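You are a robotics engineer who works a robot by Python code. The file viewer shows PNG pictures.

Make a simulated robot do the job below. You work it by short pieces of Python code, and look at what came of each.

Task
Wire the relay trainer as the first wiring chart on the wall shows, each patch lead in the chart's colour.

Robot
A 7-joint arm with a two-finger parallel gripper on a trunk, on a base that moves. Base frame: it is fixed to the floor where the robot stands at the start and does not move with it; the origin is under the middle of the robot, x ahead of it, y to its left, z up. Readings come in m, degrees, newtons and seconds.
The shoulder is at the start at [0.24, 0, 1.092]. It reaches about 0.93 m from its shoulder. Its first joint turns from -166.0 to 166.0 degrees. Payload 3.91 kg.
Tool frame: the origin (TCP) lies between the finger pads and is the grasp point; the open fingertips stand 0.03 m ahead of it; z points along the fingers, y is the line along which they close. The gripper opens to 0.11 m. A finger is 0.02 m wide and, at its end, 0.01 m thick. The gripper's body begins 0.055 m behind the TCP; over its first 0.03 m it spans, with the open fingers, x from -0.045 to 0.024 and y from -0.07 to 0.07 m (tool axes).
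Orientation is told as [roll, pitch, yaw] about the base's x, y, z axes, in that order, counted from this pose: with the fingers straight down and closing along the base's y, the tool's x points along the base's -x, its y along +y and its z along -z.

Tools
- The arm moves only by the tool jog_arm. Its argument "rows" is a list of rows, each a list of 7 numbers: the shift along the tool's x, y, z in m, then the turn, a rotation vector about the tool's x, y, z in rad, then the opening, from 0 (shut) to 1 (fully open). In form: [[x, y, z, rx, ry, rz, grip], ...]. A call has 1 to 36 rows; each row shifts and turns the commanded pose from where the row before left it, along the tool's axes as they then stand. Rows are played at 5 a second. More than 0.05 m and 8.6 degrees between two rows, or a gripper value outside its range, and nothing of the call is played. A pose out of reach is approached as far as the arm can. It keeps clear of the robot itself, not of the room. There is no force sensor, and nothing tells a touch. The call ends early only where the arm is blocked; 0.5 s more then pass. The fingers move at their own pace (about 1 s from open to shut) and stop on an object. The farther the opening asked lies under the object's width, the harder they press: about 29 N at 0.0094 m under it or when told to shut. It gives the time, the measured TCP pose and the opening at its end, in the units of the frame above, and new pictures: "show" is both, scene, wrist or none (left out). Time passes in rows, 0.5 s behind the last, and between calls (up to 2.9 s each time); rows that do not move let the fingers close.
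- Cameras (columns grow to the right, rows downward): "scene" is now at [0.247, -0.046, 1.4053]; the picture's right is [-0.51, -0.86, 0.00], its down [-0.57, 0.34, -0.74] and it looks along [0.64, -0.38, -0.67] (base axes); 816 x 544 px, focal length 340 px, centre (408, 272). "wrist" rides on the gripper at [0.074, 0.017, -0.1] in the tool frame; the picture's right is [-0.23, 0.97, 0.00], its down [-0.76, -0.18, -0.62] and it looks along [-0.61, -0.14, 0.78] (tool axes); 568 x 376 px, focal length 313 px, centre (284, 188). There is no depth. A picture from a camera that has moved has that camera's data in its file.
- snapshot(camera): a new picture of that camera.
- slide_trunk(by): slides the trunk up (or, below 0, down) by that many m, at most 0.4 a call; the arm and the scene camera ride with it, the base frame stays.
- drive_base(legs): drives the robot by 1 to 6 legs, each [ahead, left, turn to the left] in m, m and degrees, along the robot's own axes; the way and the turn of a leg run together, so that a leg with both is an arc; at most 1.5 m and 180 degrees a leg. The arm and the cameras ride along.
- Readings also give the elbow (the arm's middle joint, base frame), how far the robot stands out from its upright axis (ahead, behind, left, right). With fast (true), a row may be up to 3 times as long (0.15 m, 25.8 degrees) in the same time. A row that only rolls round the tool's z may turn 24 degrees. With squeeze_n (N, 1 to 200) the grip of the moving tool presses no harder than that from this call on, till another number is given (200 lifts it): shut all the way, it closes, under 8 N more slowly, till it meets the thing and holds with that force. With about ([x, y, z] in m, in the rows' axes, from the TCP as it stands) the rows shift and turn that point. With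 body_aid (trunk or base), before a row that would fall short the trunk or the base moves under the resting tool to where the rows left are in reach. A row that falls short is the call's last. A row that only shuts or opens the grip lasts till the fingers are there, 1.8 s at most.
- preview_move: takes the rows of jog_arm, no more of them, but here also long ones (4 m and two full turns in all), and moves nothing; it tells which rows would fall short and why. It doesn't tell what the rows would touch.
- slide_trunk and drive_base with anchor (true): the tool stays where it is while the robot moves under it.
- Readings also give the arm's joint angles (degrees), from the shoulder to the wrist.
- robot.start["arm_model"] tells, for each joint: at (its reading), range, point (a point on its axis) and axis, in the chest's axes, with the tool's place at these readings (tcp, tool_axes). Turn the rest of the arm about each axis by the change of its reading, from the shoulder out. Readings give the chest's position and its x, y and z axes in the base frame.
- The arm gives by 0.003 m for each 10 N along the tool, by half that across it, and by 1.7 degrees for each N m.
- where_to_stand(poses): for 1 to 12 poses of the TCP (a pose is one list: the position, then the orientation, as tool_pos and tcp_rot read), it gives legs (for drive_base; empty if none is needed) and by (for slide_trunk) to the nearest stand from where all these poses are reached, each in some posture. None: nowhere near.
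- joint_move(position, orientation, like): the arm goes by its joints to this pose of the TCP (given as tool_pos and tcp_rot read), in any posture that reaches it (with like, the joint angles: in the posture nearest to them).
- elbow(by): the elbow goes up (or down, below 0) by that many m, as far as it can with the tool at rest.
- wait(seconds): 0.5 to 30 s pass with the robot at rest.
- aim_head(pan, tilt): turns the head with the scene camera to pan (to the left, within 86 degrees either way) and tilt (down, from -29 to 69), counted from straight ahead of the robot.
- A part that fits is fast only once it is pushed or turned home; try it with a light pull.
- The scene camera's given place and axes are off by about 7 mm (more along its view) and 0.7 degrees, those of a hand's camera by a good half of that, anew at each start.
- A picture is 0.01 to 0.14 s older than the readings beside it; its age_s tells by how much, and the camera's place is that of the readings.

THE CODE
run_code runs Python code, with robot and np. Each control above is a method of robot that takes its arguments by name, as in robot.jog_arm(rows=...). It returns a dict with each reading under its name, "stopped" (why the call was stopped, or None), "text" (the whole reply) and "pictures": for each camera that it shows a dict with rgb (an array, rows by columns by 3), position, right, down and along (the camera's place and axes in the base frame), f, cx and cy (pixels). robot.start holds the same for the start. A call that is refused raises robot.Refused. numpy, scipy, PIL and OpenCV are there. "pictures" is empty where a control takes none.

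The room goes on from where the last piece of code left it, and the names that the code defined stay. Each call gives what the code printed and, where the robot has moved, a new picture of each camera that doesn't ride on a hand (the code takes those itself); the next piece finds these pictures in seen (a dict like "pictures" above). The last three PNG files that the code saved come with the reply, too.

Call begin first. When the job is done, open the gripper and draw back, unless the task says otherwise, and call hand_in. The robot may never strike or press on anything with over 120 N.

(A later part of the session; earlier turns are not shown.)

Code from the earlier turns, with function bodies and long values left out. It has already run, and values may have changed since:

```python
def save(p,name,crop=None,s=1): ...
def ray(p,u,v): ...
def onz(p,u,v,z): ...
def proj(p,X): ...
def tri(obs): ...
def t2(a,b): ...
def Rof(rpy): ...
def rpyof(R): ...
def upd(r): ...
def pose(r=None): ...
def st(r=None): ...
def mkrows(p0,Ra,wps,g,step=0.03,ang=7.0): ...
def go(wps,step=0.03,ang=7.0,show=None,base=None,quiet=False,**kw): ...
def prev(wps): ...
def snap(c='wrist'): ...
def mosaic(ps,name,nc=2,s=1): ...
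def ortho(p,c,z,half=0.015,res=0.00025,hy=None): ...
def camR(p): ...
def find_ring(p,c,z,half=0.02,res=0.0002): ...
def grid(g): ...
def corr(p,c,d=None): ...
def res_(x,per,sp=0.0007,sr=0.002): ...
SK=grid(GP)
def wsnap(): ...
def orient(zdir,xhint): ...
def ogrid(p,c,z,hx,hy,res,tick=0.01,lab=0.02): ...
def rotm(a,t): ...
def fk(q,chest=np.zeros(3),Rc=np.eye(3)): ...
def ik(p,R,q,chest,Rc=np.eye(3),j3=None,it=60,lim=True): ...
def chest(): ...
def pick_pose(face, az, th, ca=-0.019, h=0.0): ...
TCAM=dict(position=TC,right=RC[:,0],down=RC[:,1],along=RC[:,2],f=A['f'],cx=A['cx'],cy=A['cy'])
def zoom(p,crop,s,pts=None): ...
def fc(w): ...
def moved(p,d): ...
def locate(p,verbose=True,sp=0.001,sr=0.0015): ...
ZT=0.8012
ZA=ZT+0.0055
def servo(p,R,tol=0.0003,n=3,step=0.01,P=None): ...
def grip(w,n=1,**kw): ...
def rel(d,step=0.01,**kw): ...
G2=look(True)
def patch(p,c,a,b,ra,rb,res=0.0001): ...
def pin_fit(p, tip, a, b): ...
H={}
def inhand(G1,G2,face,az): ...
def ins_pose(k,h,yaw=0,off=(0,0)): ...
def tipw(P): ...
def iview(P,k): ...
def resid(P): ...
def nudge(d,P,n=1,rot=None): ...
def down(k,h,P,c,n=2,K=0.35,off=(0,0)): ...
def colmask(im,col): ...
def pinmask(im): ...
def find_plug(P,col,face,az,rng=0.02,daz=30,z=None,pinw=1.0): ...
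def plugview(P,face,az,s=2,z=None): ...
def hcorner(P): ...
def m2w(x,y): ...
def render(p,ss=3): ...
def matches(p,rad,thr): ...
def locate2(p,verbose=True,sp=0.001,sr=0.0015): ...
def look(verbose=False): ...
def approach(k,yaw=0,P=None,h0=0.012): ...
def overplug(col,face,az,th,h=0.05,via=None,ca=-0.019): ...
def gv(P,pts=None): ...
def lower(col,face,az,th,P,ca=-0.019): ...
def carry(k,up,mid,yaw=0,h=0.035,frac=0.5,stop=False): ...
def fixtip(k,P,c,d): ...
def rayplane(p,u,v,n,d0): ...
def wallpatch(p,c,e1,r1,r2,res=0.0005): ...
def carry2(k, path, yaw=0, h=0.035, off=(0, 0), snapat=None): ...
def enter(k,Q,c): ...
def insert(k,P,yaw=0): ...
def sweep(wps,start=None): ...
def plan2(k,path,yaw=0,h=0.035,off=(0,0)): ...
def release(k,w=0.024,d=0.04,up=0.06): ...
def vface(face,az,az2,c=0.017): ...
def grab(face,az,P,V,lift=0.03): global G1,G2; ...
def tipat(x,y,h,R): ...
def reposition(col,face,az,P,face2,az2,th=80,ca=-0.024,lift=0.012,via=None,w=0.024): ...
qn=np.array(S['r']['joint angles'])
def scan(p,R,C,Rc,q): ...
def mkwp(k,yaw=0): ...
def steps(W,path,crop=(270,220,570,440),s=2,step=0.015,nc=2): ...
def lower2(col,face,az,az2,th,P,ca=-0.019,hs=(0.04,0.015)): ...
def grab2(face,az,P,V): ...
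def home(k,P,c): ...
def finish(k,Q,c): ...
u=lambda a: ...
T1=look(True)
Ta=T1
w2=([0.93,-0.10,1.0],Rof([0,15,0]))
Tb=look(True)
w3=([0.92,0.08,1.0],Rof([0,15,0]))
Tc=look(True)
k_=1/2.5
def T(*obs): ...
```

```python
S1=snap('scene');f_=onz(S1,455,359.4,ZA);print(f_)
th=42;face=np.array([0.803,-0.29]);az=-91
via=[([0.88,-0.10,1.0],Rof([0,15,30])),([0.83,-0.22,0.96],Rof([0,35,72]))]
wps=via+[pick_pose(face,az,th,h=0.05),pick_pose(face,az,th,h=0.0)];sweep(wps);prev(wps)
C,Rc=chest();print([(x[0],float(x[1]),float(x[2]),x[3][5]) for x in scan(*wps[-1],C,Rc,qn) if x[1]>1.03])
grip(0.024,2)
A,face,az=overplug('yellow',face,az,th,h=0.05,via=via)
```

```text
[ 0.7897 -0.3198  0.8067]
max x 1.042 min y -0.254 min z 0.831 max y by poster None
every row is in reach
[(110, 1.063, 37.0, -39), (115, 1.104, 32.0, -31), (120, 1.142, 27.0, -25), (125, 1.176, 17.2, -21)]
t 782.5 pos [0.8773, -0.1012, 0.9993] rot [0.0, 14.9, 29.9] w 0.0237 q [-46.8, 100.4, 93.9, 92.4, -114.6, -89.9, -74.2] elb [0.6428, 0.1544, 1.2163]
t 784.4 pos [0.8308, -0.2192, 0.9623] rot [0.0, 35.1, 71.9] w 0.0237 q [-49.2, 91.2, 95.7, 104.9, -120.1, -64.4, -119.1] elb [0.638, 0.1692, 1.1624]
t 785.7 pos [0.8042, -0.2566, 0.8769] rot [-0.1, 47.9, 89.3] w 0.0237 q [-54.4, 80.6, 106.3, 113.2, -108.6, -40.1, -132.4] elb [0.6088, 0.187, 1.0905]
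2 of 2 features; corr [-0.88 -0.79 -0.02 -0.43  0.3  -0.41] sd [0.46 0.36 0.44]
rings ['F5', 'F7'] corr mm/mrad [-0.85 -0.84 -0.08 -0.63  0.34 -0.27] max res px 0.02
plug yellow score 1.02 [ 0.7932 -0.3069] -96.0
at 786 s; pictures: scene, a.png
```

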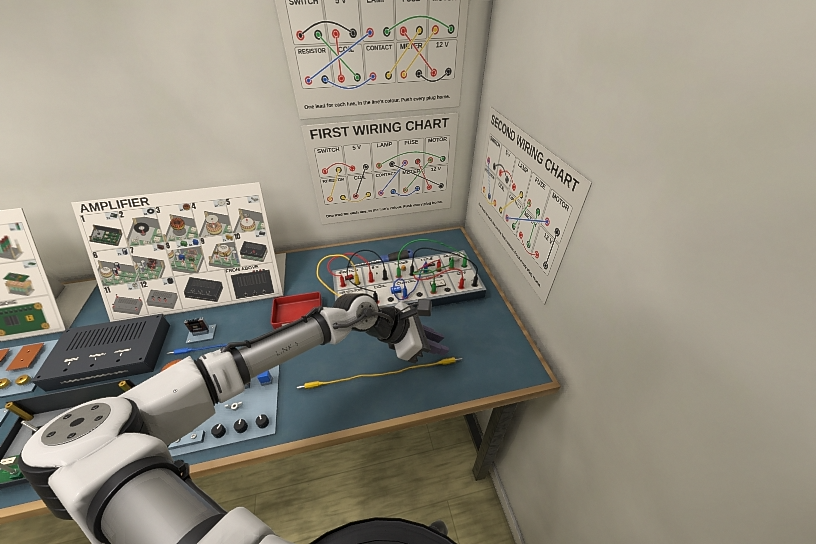

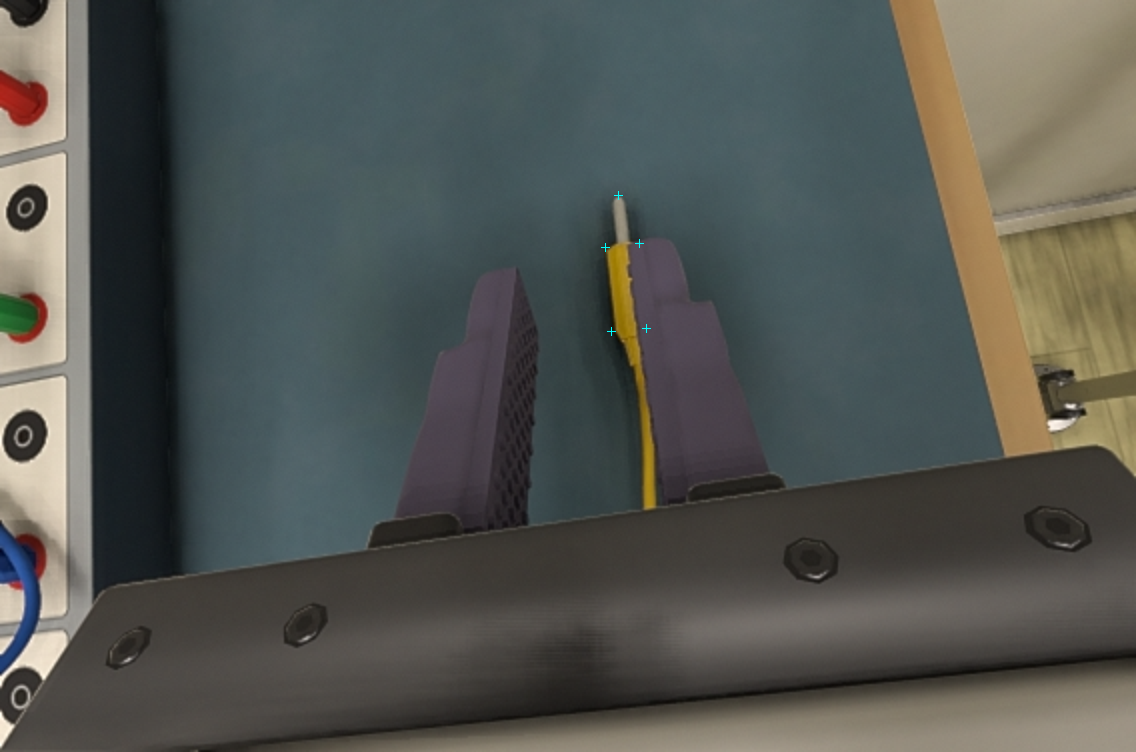

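```python
P,face,az,V=lower2('yellow',face,az,-95,th,A,hs=(0.035,0.015))
grab2(vface(face,az,-95),-95,P,V)
W=mkwp('F1',0)
path=[([0.798,-0.215,0.93],0.02),([0.805,-0.14,1.02],0.05),([0.812,-0.07,1.085],0.05),([0.82,-0.04,1.125],0.05),([0.862,0.025,1.12],0.05),([0.864,-0.03,1.098],0.05),([0.864,-0.06,1.075],0.05),([0.861,-0.12,1.025],0.1),([0.875,-0.155,0.965],0.25),([0.91,-0.15,0.93],0.6),([0.945,-0.127,0.915],0.95)]
plan2('F1',path,0,h=0.022)
```

```text
t 786.5 pos [0.7945, -0.2696, 0.8631] rot [0.0, 47.9, 84.8] w 0.0237 q [-52.6, 78.5, 106.6, 111.7, -109.4, -42.3, -128.1] elb [0.6158, 0.1788, 1.0771]
plug yellow score 1.23 [ 0.7932 -0.3063] -93.0
t 787.6 pos [0.7952, -0.27, 0.8435] rot [0.0, 48.4, 84.8] w 0.0237 q [-52.5, 76.0, 108.3, 109.7, -108.7, -41.8, -125.6] elb [0.6138, 0.1748, 1.0619]
plug yellow score 1.24 [ 0.7936 -0.3051] -93.5
plug yellow score 1.27 [ 0.7937 -0.3055] -94.0
corner height 5.0 0
pinch 0.0098 4.81
no panel features
no rings
grip 0.0099 corner 2.7 2.54 sd 0.7
in hand [0.0159 0.0001 0.0544] [ 0.6649 -0.      0.7469] {'da': np.float64(0.25), 'db': np.float64(0.15), 'ang': np.float64(0.4), 'width': np.float64(3.6)} px [281.2247  92.0917]
in hand [0.0159 0.0001 0.0544] [ 0.6649 -0.      0.7469] {'da': np.float64(0.25), 'db': np.float64(0.08), 'ang': np.float64(0.3), 'width': np.float64(4.0)} px [281.3576  92.0621]
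re-seat
t 795.0 pos [0.7959, -0.2727, 0.831] rot [0.0, 48.2, 85.4] w 0.0099 q [-51.8, 75.5, 109.7, 108.9, -107.8, -40.3, -125.8] elb [0.6159, 0.1728, 1.0629]
pinch 0.011 -0.55
no panel features
no rings
grip 0.0095 corner -0.77 -0.97 sd 0.7
in hand [0.0183 0.0007 0.0533] [ 0.6597 -0.      0.7515] {'da': np.float64(1.25), 'db': np.float64(0.28), 'ang': np.float64(-0.4), 'width': np.float64(3.6)} px [281.3843  88.2567]
in hand [0.0183 0.0007 0.0533] [ 0.6597 -0.      0.7515] {'da': np.float64(1.35), 'db': np.float64(0.22), 'ang': np.float64(-0.5), 'width': np.float64(4.0)} px [281.4486  88.0532]
t 798.3 pos [0.7952, -0.2738, 0.8528] rot [-0.1, 48.0, 85.3] w 0.0095 q [-51.8, 78.0, 108.1, 110.8, -108.9, -40.6, -127.8] elb [0.6179, 0.1753, 1.0761]
max x 0.966 min y -0.273 min z 0.855 max y by poster None
every row is in reach
at 798 s; pictures: scene, a.png, b.png
```

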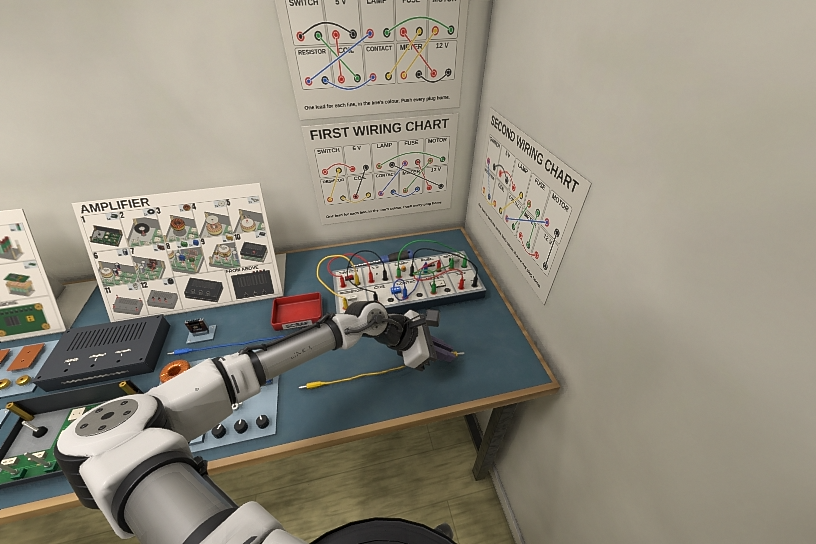

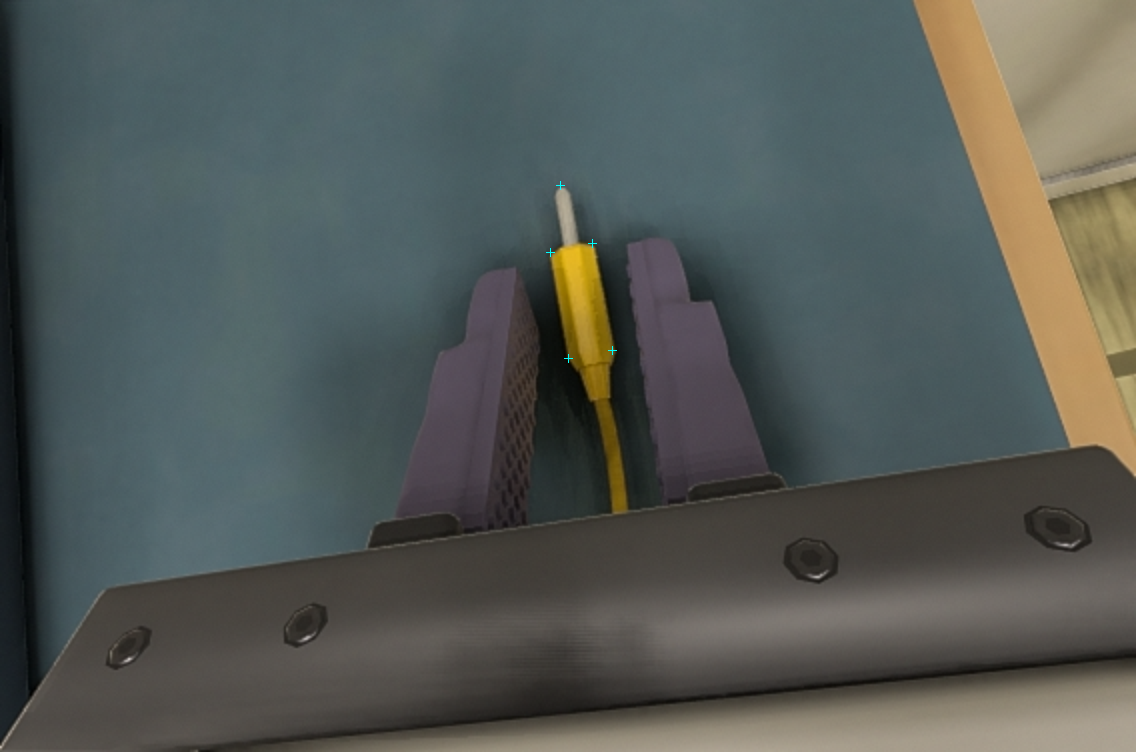

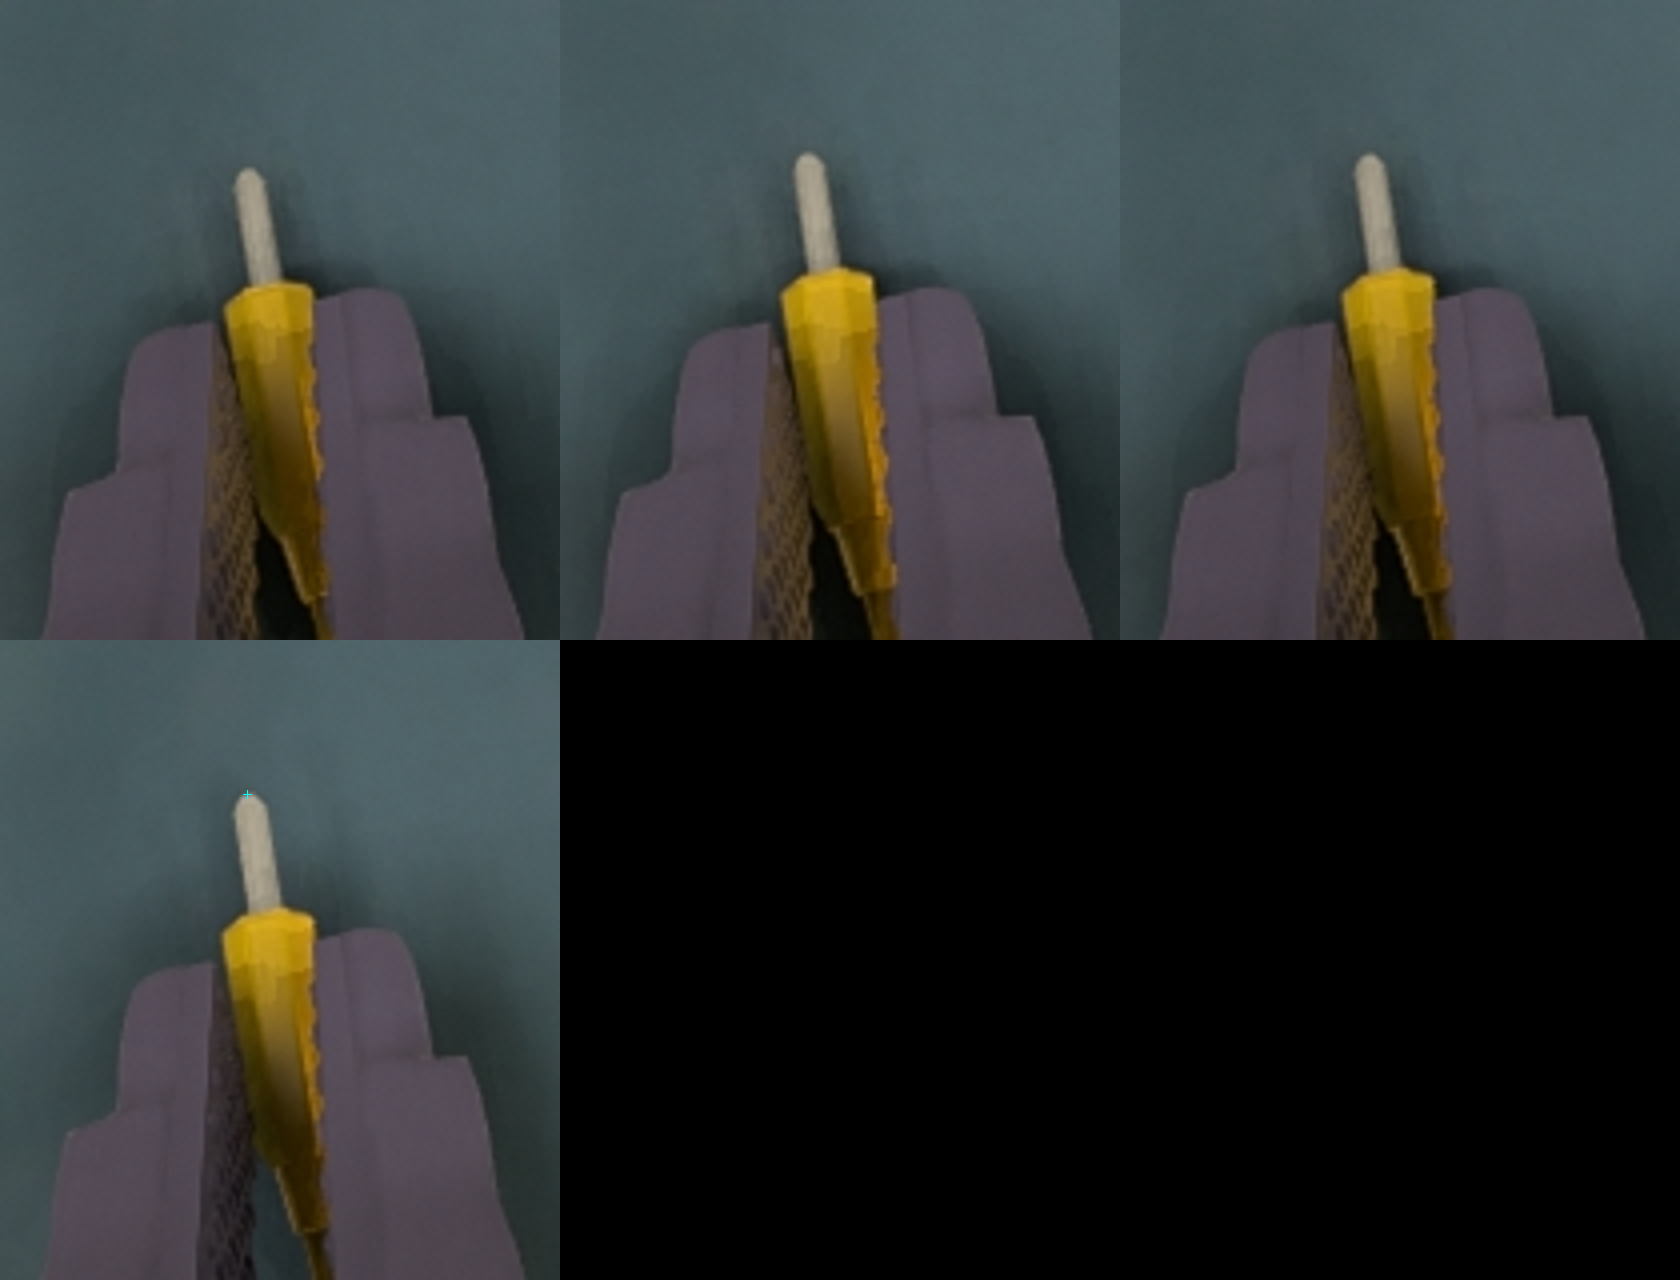

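```python
CR=(230,210,530,430)
steps(W,path[:4],crop=CR,s=2,step=0.012,nc=2);robot.wait(seconds=1.5)
steps(W,path[4:8],crop=CR,s=3,step=0.008,nc=2);
```

```text
t 800.9 pos [0.7984, -0.219, 0.9498] rot [-1.9, 46.6, 82.5] w 0.0095 q [-59.7, 84.6, 97.9, 116.0, -116.7, -51.0, -126.3] elb [0.5864, 0.2124, 1.1253]
t 803.3 pos [0.8022, -0.145, 1.0422] rot [-4.5, 43.9, 78.8] w 0.0095 q [-67.5, 91.5, 86.3, 114.9, -127.5, -63.9, -120.7] elb [0.5473, 0.2397, 1.1689]
t 805.5 pos [0.8131, -0.0729, 1.1059] rot [-4.5, 44.5, 78.8] w 0.0095 q [-72.4, 92.5, 79.1, 107.9, -134.0, -75.8, -115.3] elb [0.5168, 0.2526, 1.1895]
t 807.7 pos [0.8191, -0.045, 1.146] rot [-4.5, 44.5, 78.9] w 0.0095 q [-72.7, 94.4, 74.9, 102.7, -137.2, -82.0, -114.2] elb [0.5158, 0.2534, 1.2041]
t 812.6 pos [0.8601, 0.0211, 1.1398] rot [-4.6, 44.1, 78.7] w 0.0095 q [-69.7, 93.2, 75.4, 88.1, -135.4, -90.7, -105.8] elb [0.5314, 0.2455, 1.1961]
t 815.7 pos [0.8651, -0.0354, 1.1218] rot [-4.6, 44.1, 78.7] w 0.0095 q [-66.9, 91.4, 76.6, 93.8, -132.7, -84.3, -110.9] elb [0.5503, 0.2388, 1.1816]
t 817.9 pos [0.8618, -0.0627, 1.0934] rot [-4.5, 44.6, 78.9] w 0.0095 q [-66.0, 89.1, 78.5, 97.5, -130.3, -80.3, -112.8] elb [0.5549, 0.2339, 1.1681]
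t 821.1 pos [0.8573, -0.1256, 1.0462] rot [-7.7, 40.3, 73.2] w 0.0095 q [-61.3, 87.2, 82.6, 103.3, -122.1, -73.2, -115.4] elb [0.5811, 0.2172, 1.1535]
at 821 s; pictures: scene, a.png
```

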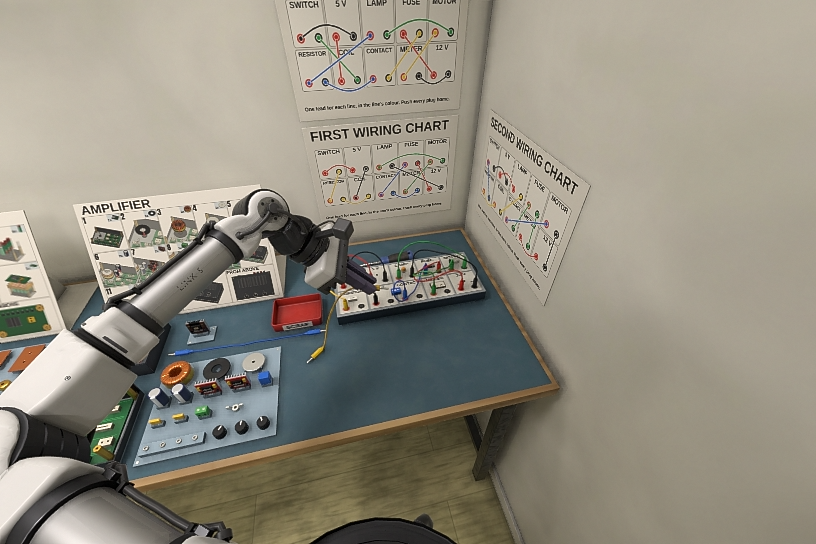

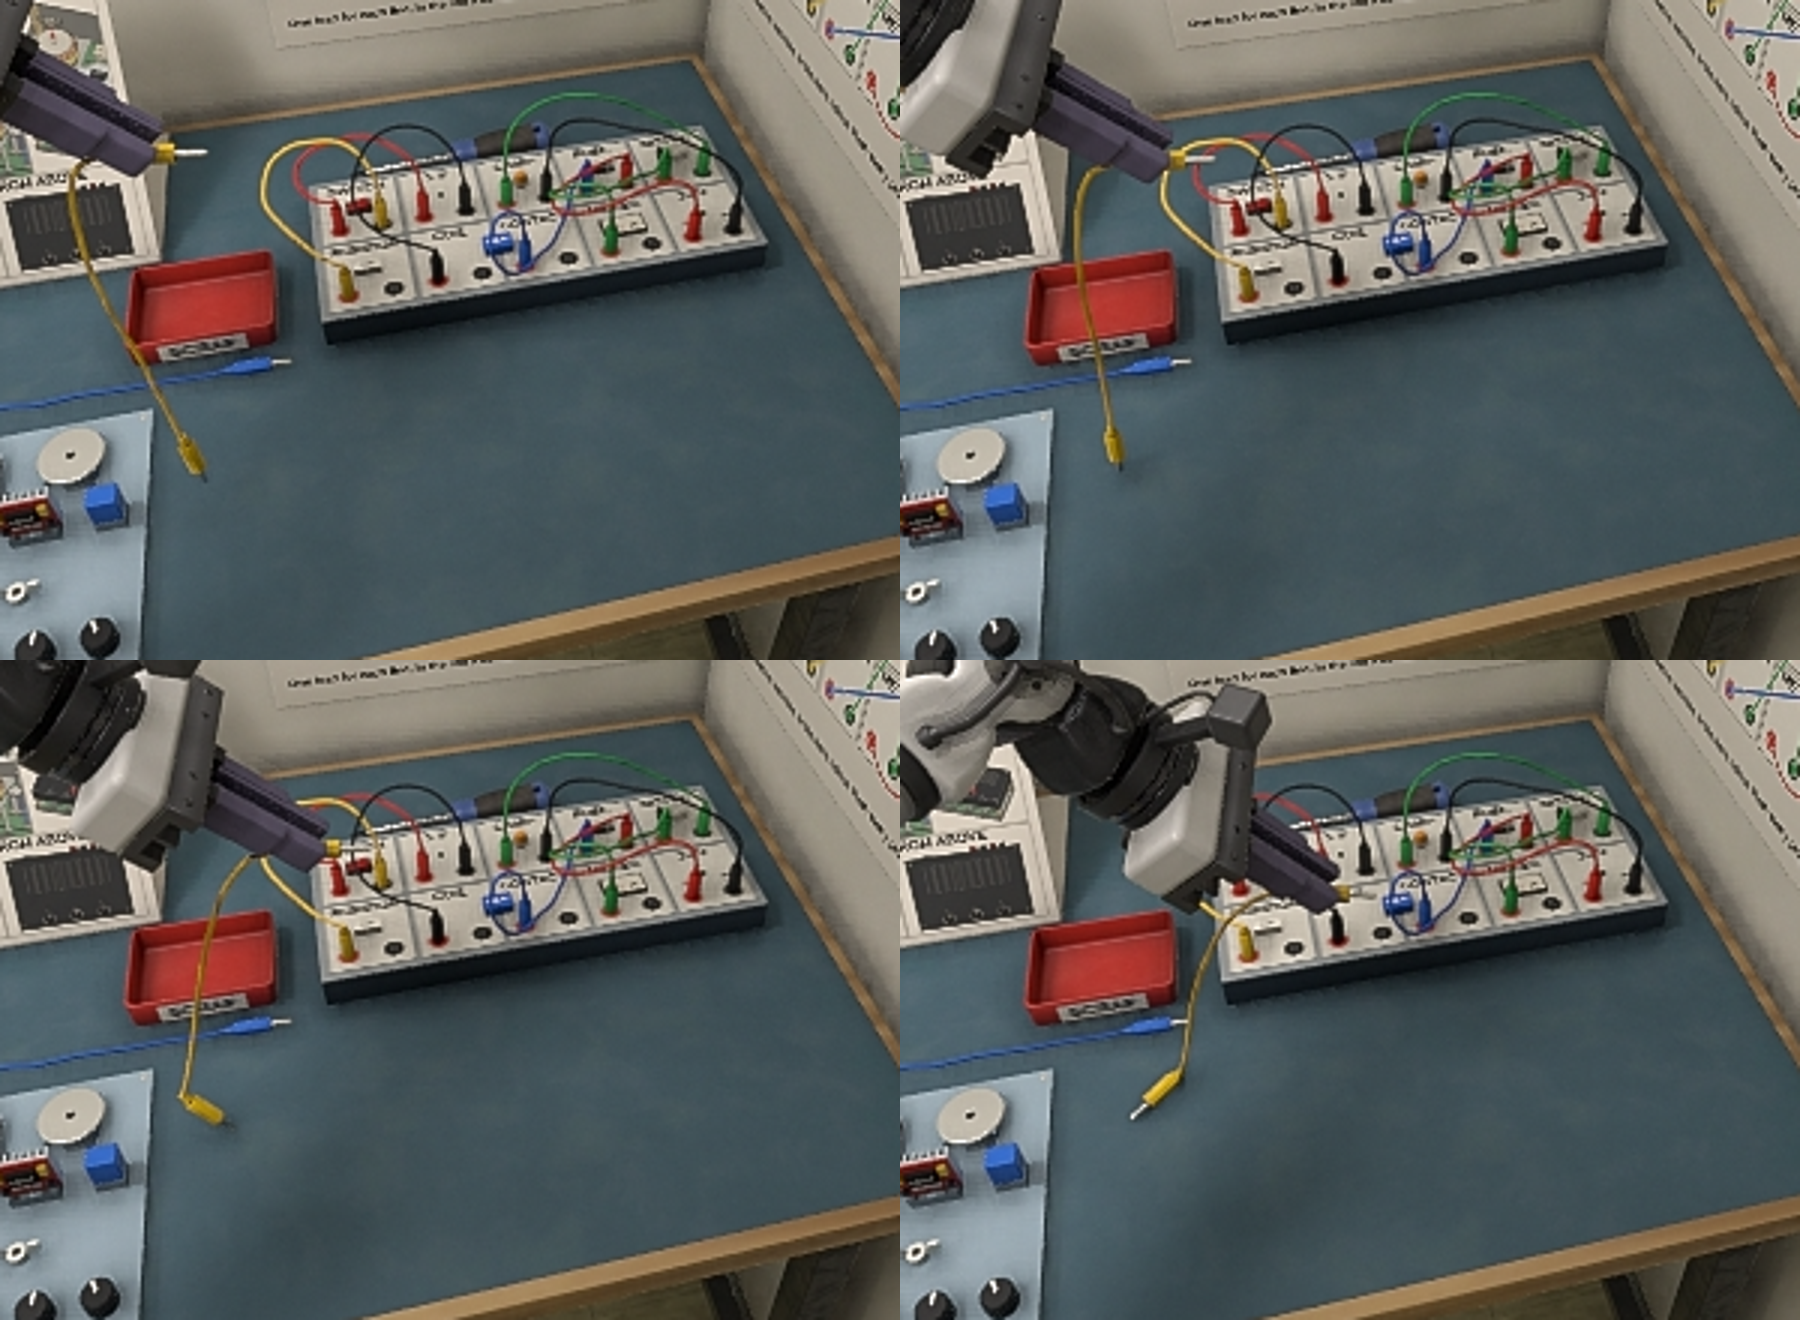

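```python
steps(W,[([0.868,-0.06,1.08],0.05),([0.868,-0.01,1.122],0.05),([0.862,0.04,1.113],0.05)],crop=CR,s=2,step=0.01,nc=2);robot.wait(seconds=2)
steps(W,[([0.862,-0.005,1.099],0.05),([0.862,-0.045,1.088],0.05),([0.862,-0.07,1.07],0.05),([0.859,-0.12,1.025],0.1)],crop=CR,s=3,step=0.006,nc=2);
```

```text
t 823.3 pos [0.8675, -0.0638, 1.1038] rot [-4.6, 44.0, 78.7] w 0.0095 q [-64.6, 88.6, 76.5, 96.2, -128.9, -82.0, -114.2] elb [0.5626, 0.23, 1.1658]
t 825.2 pos [0.8664, -0.0168, 1.1424] rot [-4.7, 44.5, 78.8] w 0.0095 q [-66.6, 90.4, 72.5, 90.8, -132.0, -89.2, -111.5] elb [0.5509, 0.2365, 1.1799]
t 827.7 pos [0.8603, 0.0366, 1.1337] rot [-4.6, 44.0, 78.8] w 0.0095 q [-69.6, 88.9, 71.9, 87.1, -131.0, -94.4, -106.6] elb [0.5332, 0.247, 1.17]
t 832.8 pos [0.8606, -0.0093, 1.1208] rot [-4.7, 44.1, 78.7] w 0.0095 q [-67.9, 87.4, 72.7, 92.5, -129.2, -89.6, -111.1] elb [0.545, 0.2429, 1.1588]
t 835.4 pos [0.8613, -0.0496, 1.1091] rot [-3.9, 44.6, 79.3] w 0.0095 q [-65.6, 86.3, 73.5, 96.0, -127.7, -85.8, -115.1] elb [0.5564, 0.2355, 1.1517]
t 837.4 pos [0.8603, -0.072, 1.0909] rot [-4.6, 44.0, 78.7] w 0.0095 q [-64.5, 84.9, 75.0, 98.6, -125.2, -82.6, -116.6] elb [0.5636, 0.2305, 1.1431]
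t 840.3 pos [0.8561, -0.1272, 1.0457] rot [-8.1, 40.5, 72.8] w 0.0095 q [-60.7, 82.4, 78.9, 103.7, -117.7, -77.0, -117.5] elb [0.5807, 0.2168, 1.1258]
at 840 s; pictures: scene, a.png
```

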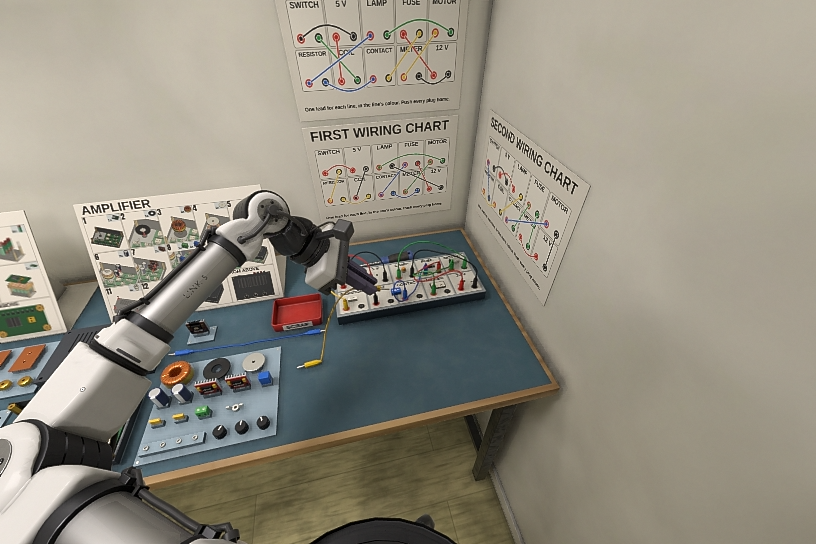

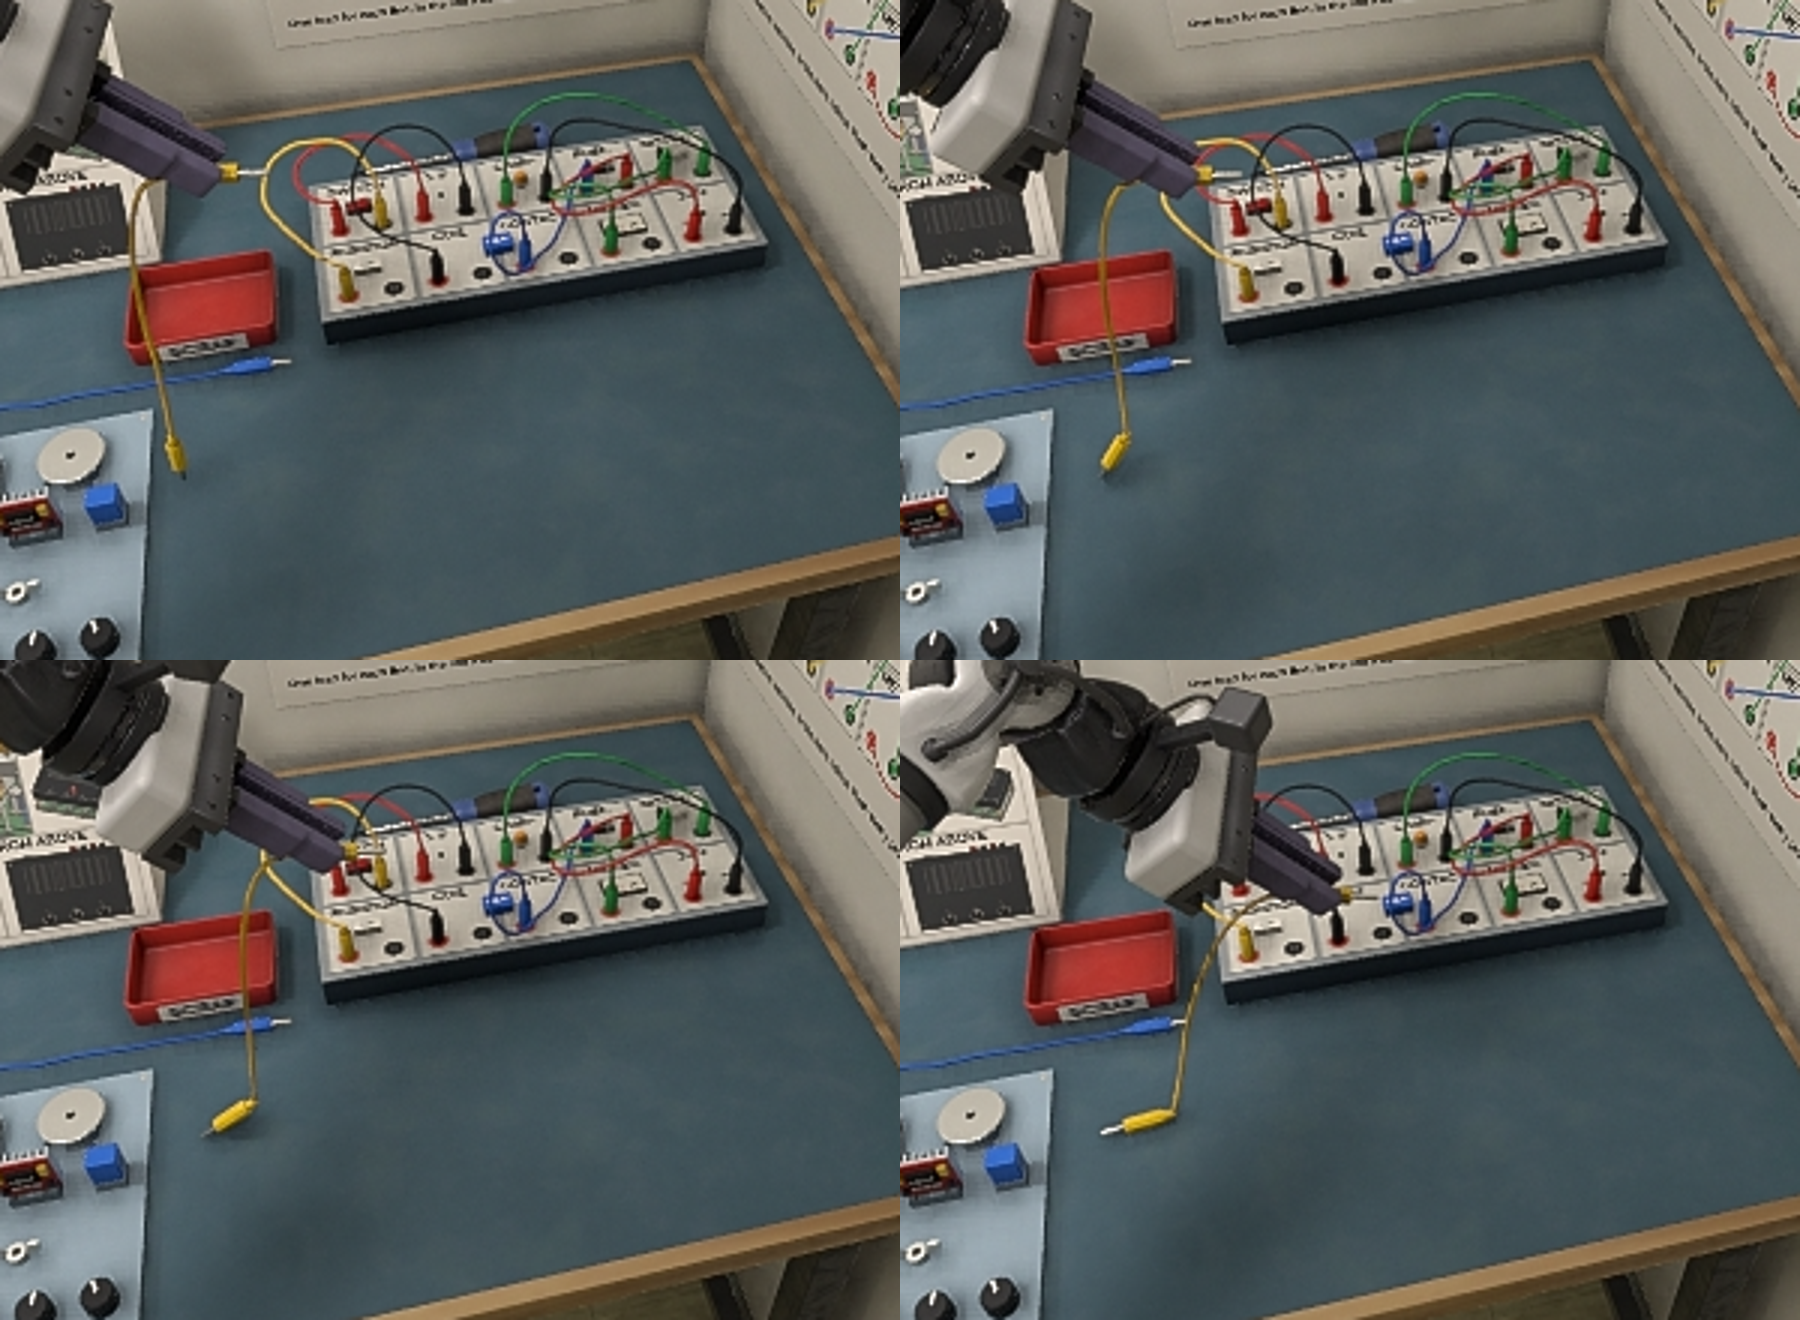

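```python
steps(W,path[8:],crop=CR,s=3,step=0.012)
go([ins_pose('F1',0.022,0)],step=0.012);B=look(True)
save(B,'b.png',s=2);save(np.hstack([gv(G2),gv(B,[proj(TCAM,H['tip'])])]),'c.png');print(tipw(B)-SK['F1'])
```

```text
t 842.2 pos [0.867, -0.1624, 0.9827] rot [-15.2, 26.6, 59.3] w 0.0095 q [-54.9, 82.3, 85.0, 105.7, -103.4, -73.4, -111.4] elb [0.6122, 0.1927, 1.1208]
t 843.9 pos [0.8935, -0.1581, 0.9396] rot [-17.8, -6.2, 35.1] w 0.0095 q [-50.6, 87.8, 93.2, 110.7, -78.9, -70.7, -95.8] elb [0.6307, 0.1722, 1.1494]
t 845.8 pos [0.923, -0.1294, 0.9145] rot [-4.0, -37.2, 5.9] w 0.0095 q [-50.8, 94.0, 104.6, 117.7, -48.4, -63.9, -85.2] elb [0.6308, 0.1784, 1.1715]
t 847.0 pos [0.969, -0.1259, 0.9098] rot [0.5, -41.3, -0.4] w 0.0095 q [-47.5, 92.0, 106.9, 110.0, -43.0, -60.1, -80.5] elb [0.6449, 0.1619, 1.1686]
10 of 10 features; corr [-0.16 -0.23 -0.1   0.11  0.11  0.91] sd [0.14 0.16 0.15]
[ 0.0022 -0.0006  0.0213]
at 847 s; pictures: scene, a.png, b.png, c.png
```

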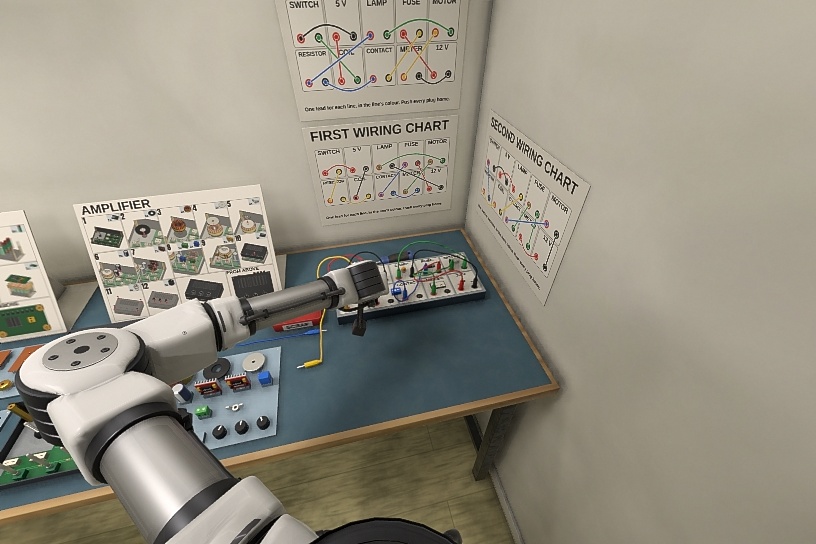

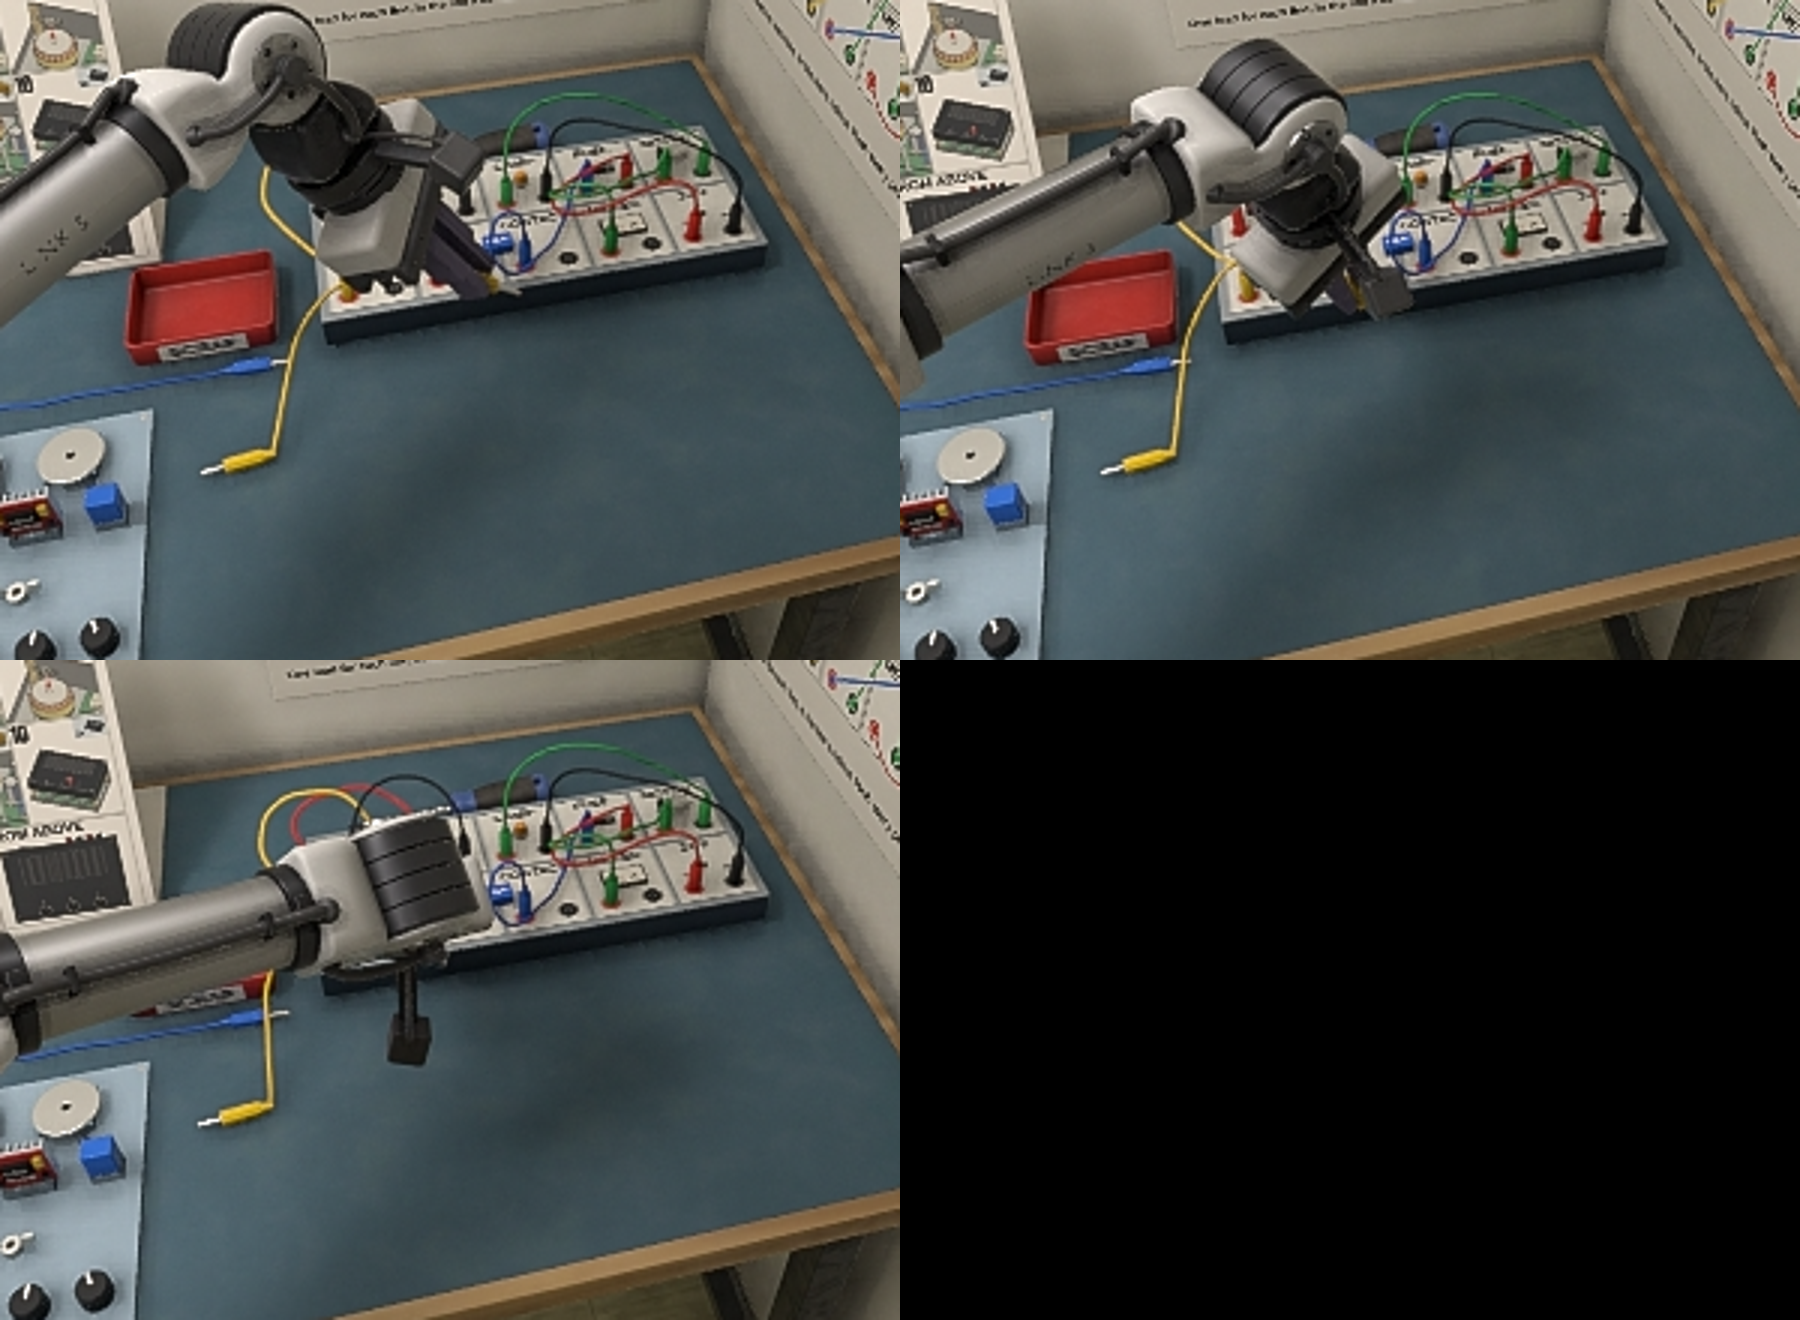

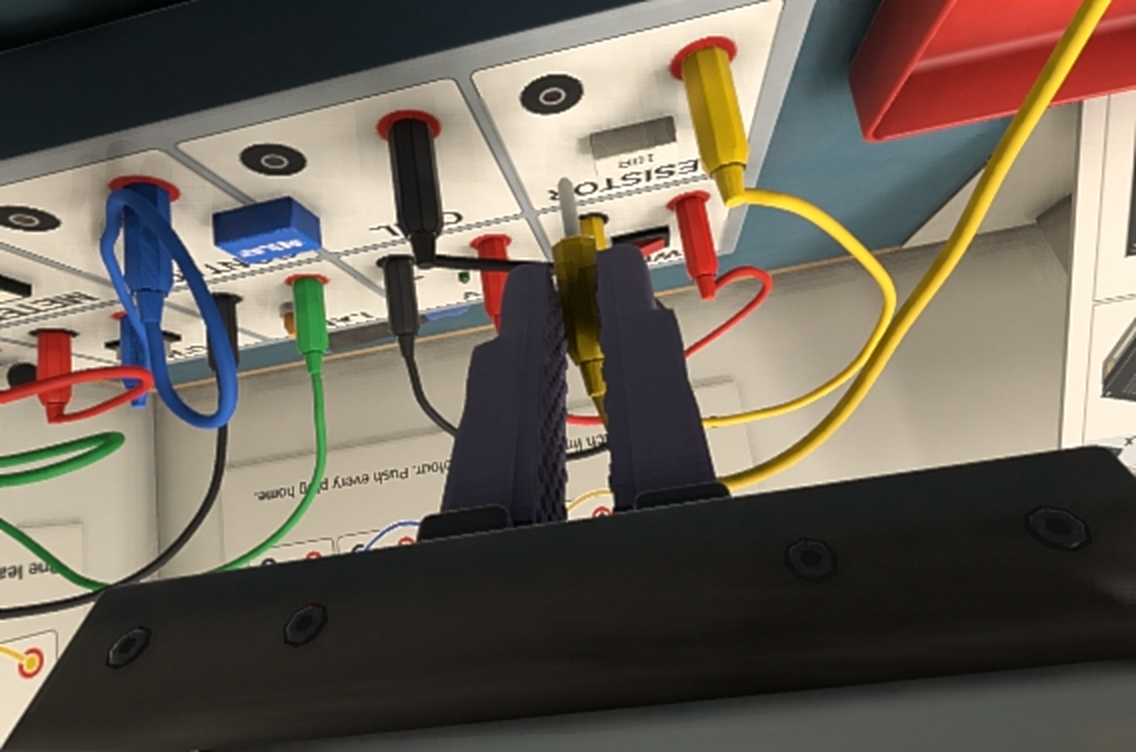

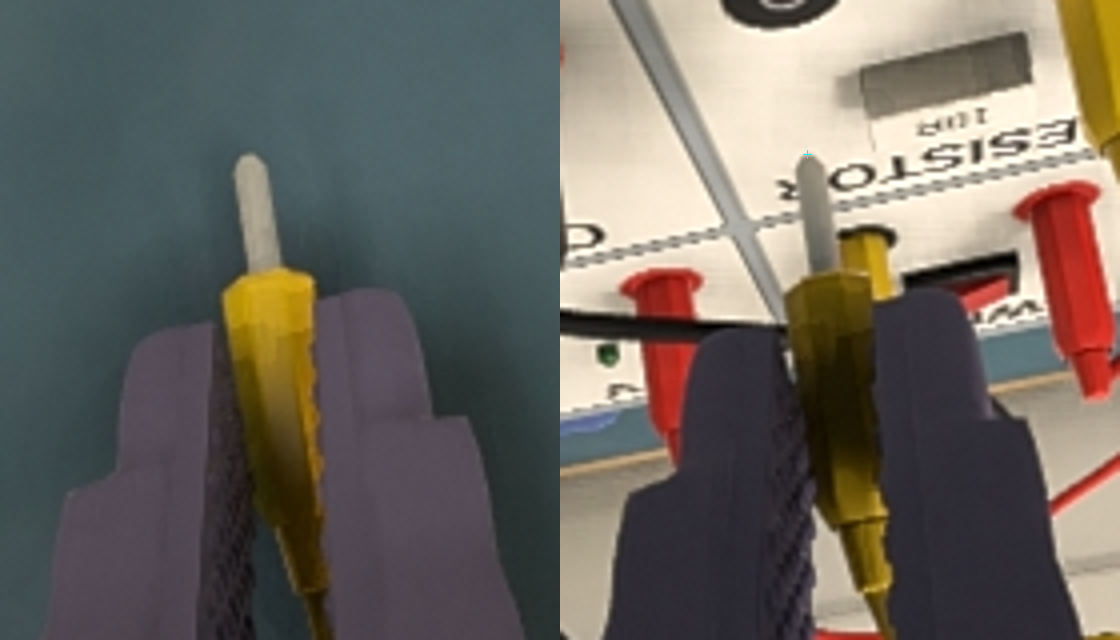

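```python
Q,c,ok=insert('F1',B,0)
print(ok)
if ok:
    release('F1',w=0.021);S1=snap('scene');save(zoom(S1,(250,220,520,430),5),'b.png')
```

```text
tip at [ 0.16 -0.17 11.75] axis [ 0.06 -0.05] 7
h 7.0: tip at [-0.99  0.2   7.42] cmd [0. 0. 7.] axis [ 0.06 -0.05] 8 rings, w 0.0095
h 3.0: tip at [-0.78  0.27  4.15] cmd [0. 0. 3.] axis [ 0.08 -0.06] 7 rings, w 0.0095
h -4.0: tip at [ 0.43  0.01 -4.05] cmd [ 0.  0. -4.] axis [ 0.15 -0.04] 7 rings, w 0.0095
h -11.0: tip at [  0.52   0.05 -10.07] cmd [  0.   0. -11.] axis [ 0.55 -0.08] 6 rings, w 0.0095
h -17.0: tip at [  0.66   0.03 -12.6 ] cmd [  0.   0. -17.] axis [ 0.79 -0.11] 6 rings, w 0.0095
h -21.5: tip at [  0.72   0.05 -16.98] cmd [  0.    0.  -21.5] axis [ 0.9  -0.03] 4 rings, w 0.0095
h -23.8: tip at [  0.84  -0.   -17.66] cmd [  0.    0.  -23.8] axis [ 0.74 -0.03] 3 rings, w 0.0095
h -25.8: tip at [  0.91  -0.03 -17.64] cmd [  0.    0.  -25.8] axis [ 1.05 -0.07] 3 rings, w 0.0095
h -18.4: tip at [  0.66   0.06 -17.78] cmd [  0.     0.   -18.44] axis [ 0.53 -0.1 ] 4 rings, w 0.0095
home
True
t 858.0 pos [0.927, -0.1231, 0.9607] rot [-0.1, -41.2, 0.0] w 0.0208 q [-52.9, 95.7, 100.8, 120.0, -47.9, -65.6, -80.5] elb [0.6203, 0.1873, 1.192]
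at 858 s; pictures: scene, c.png, a.png, b.png
```

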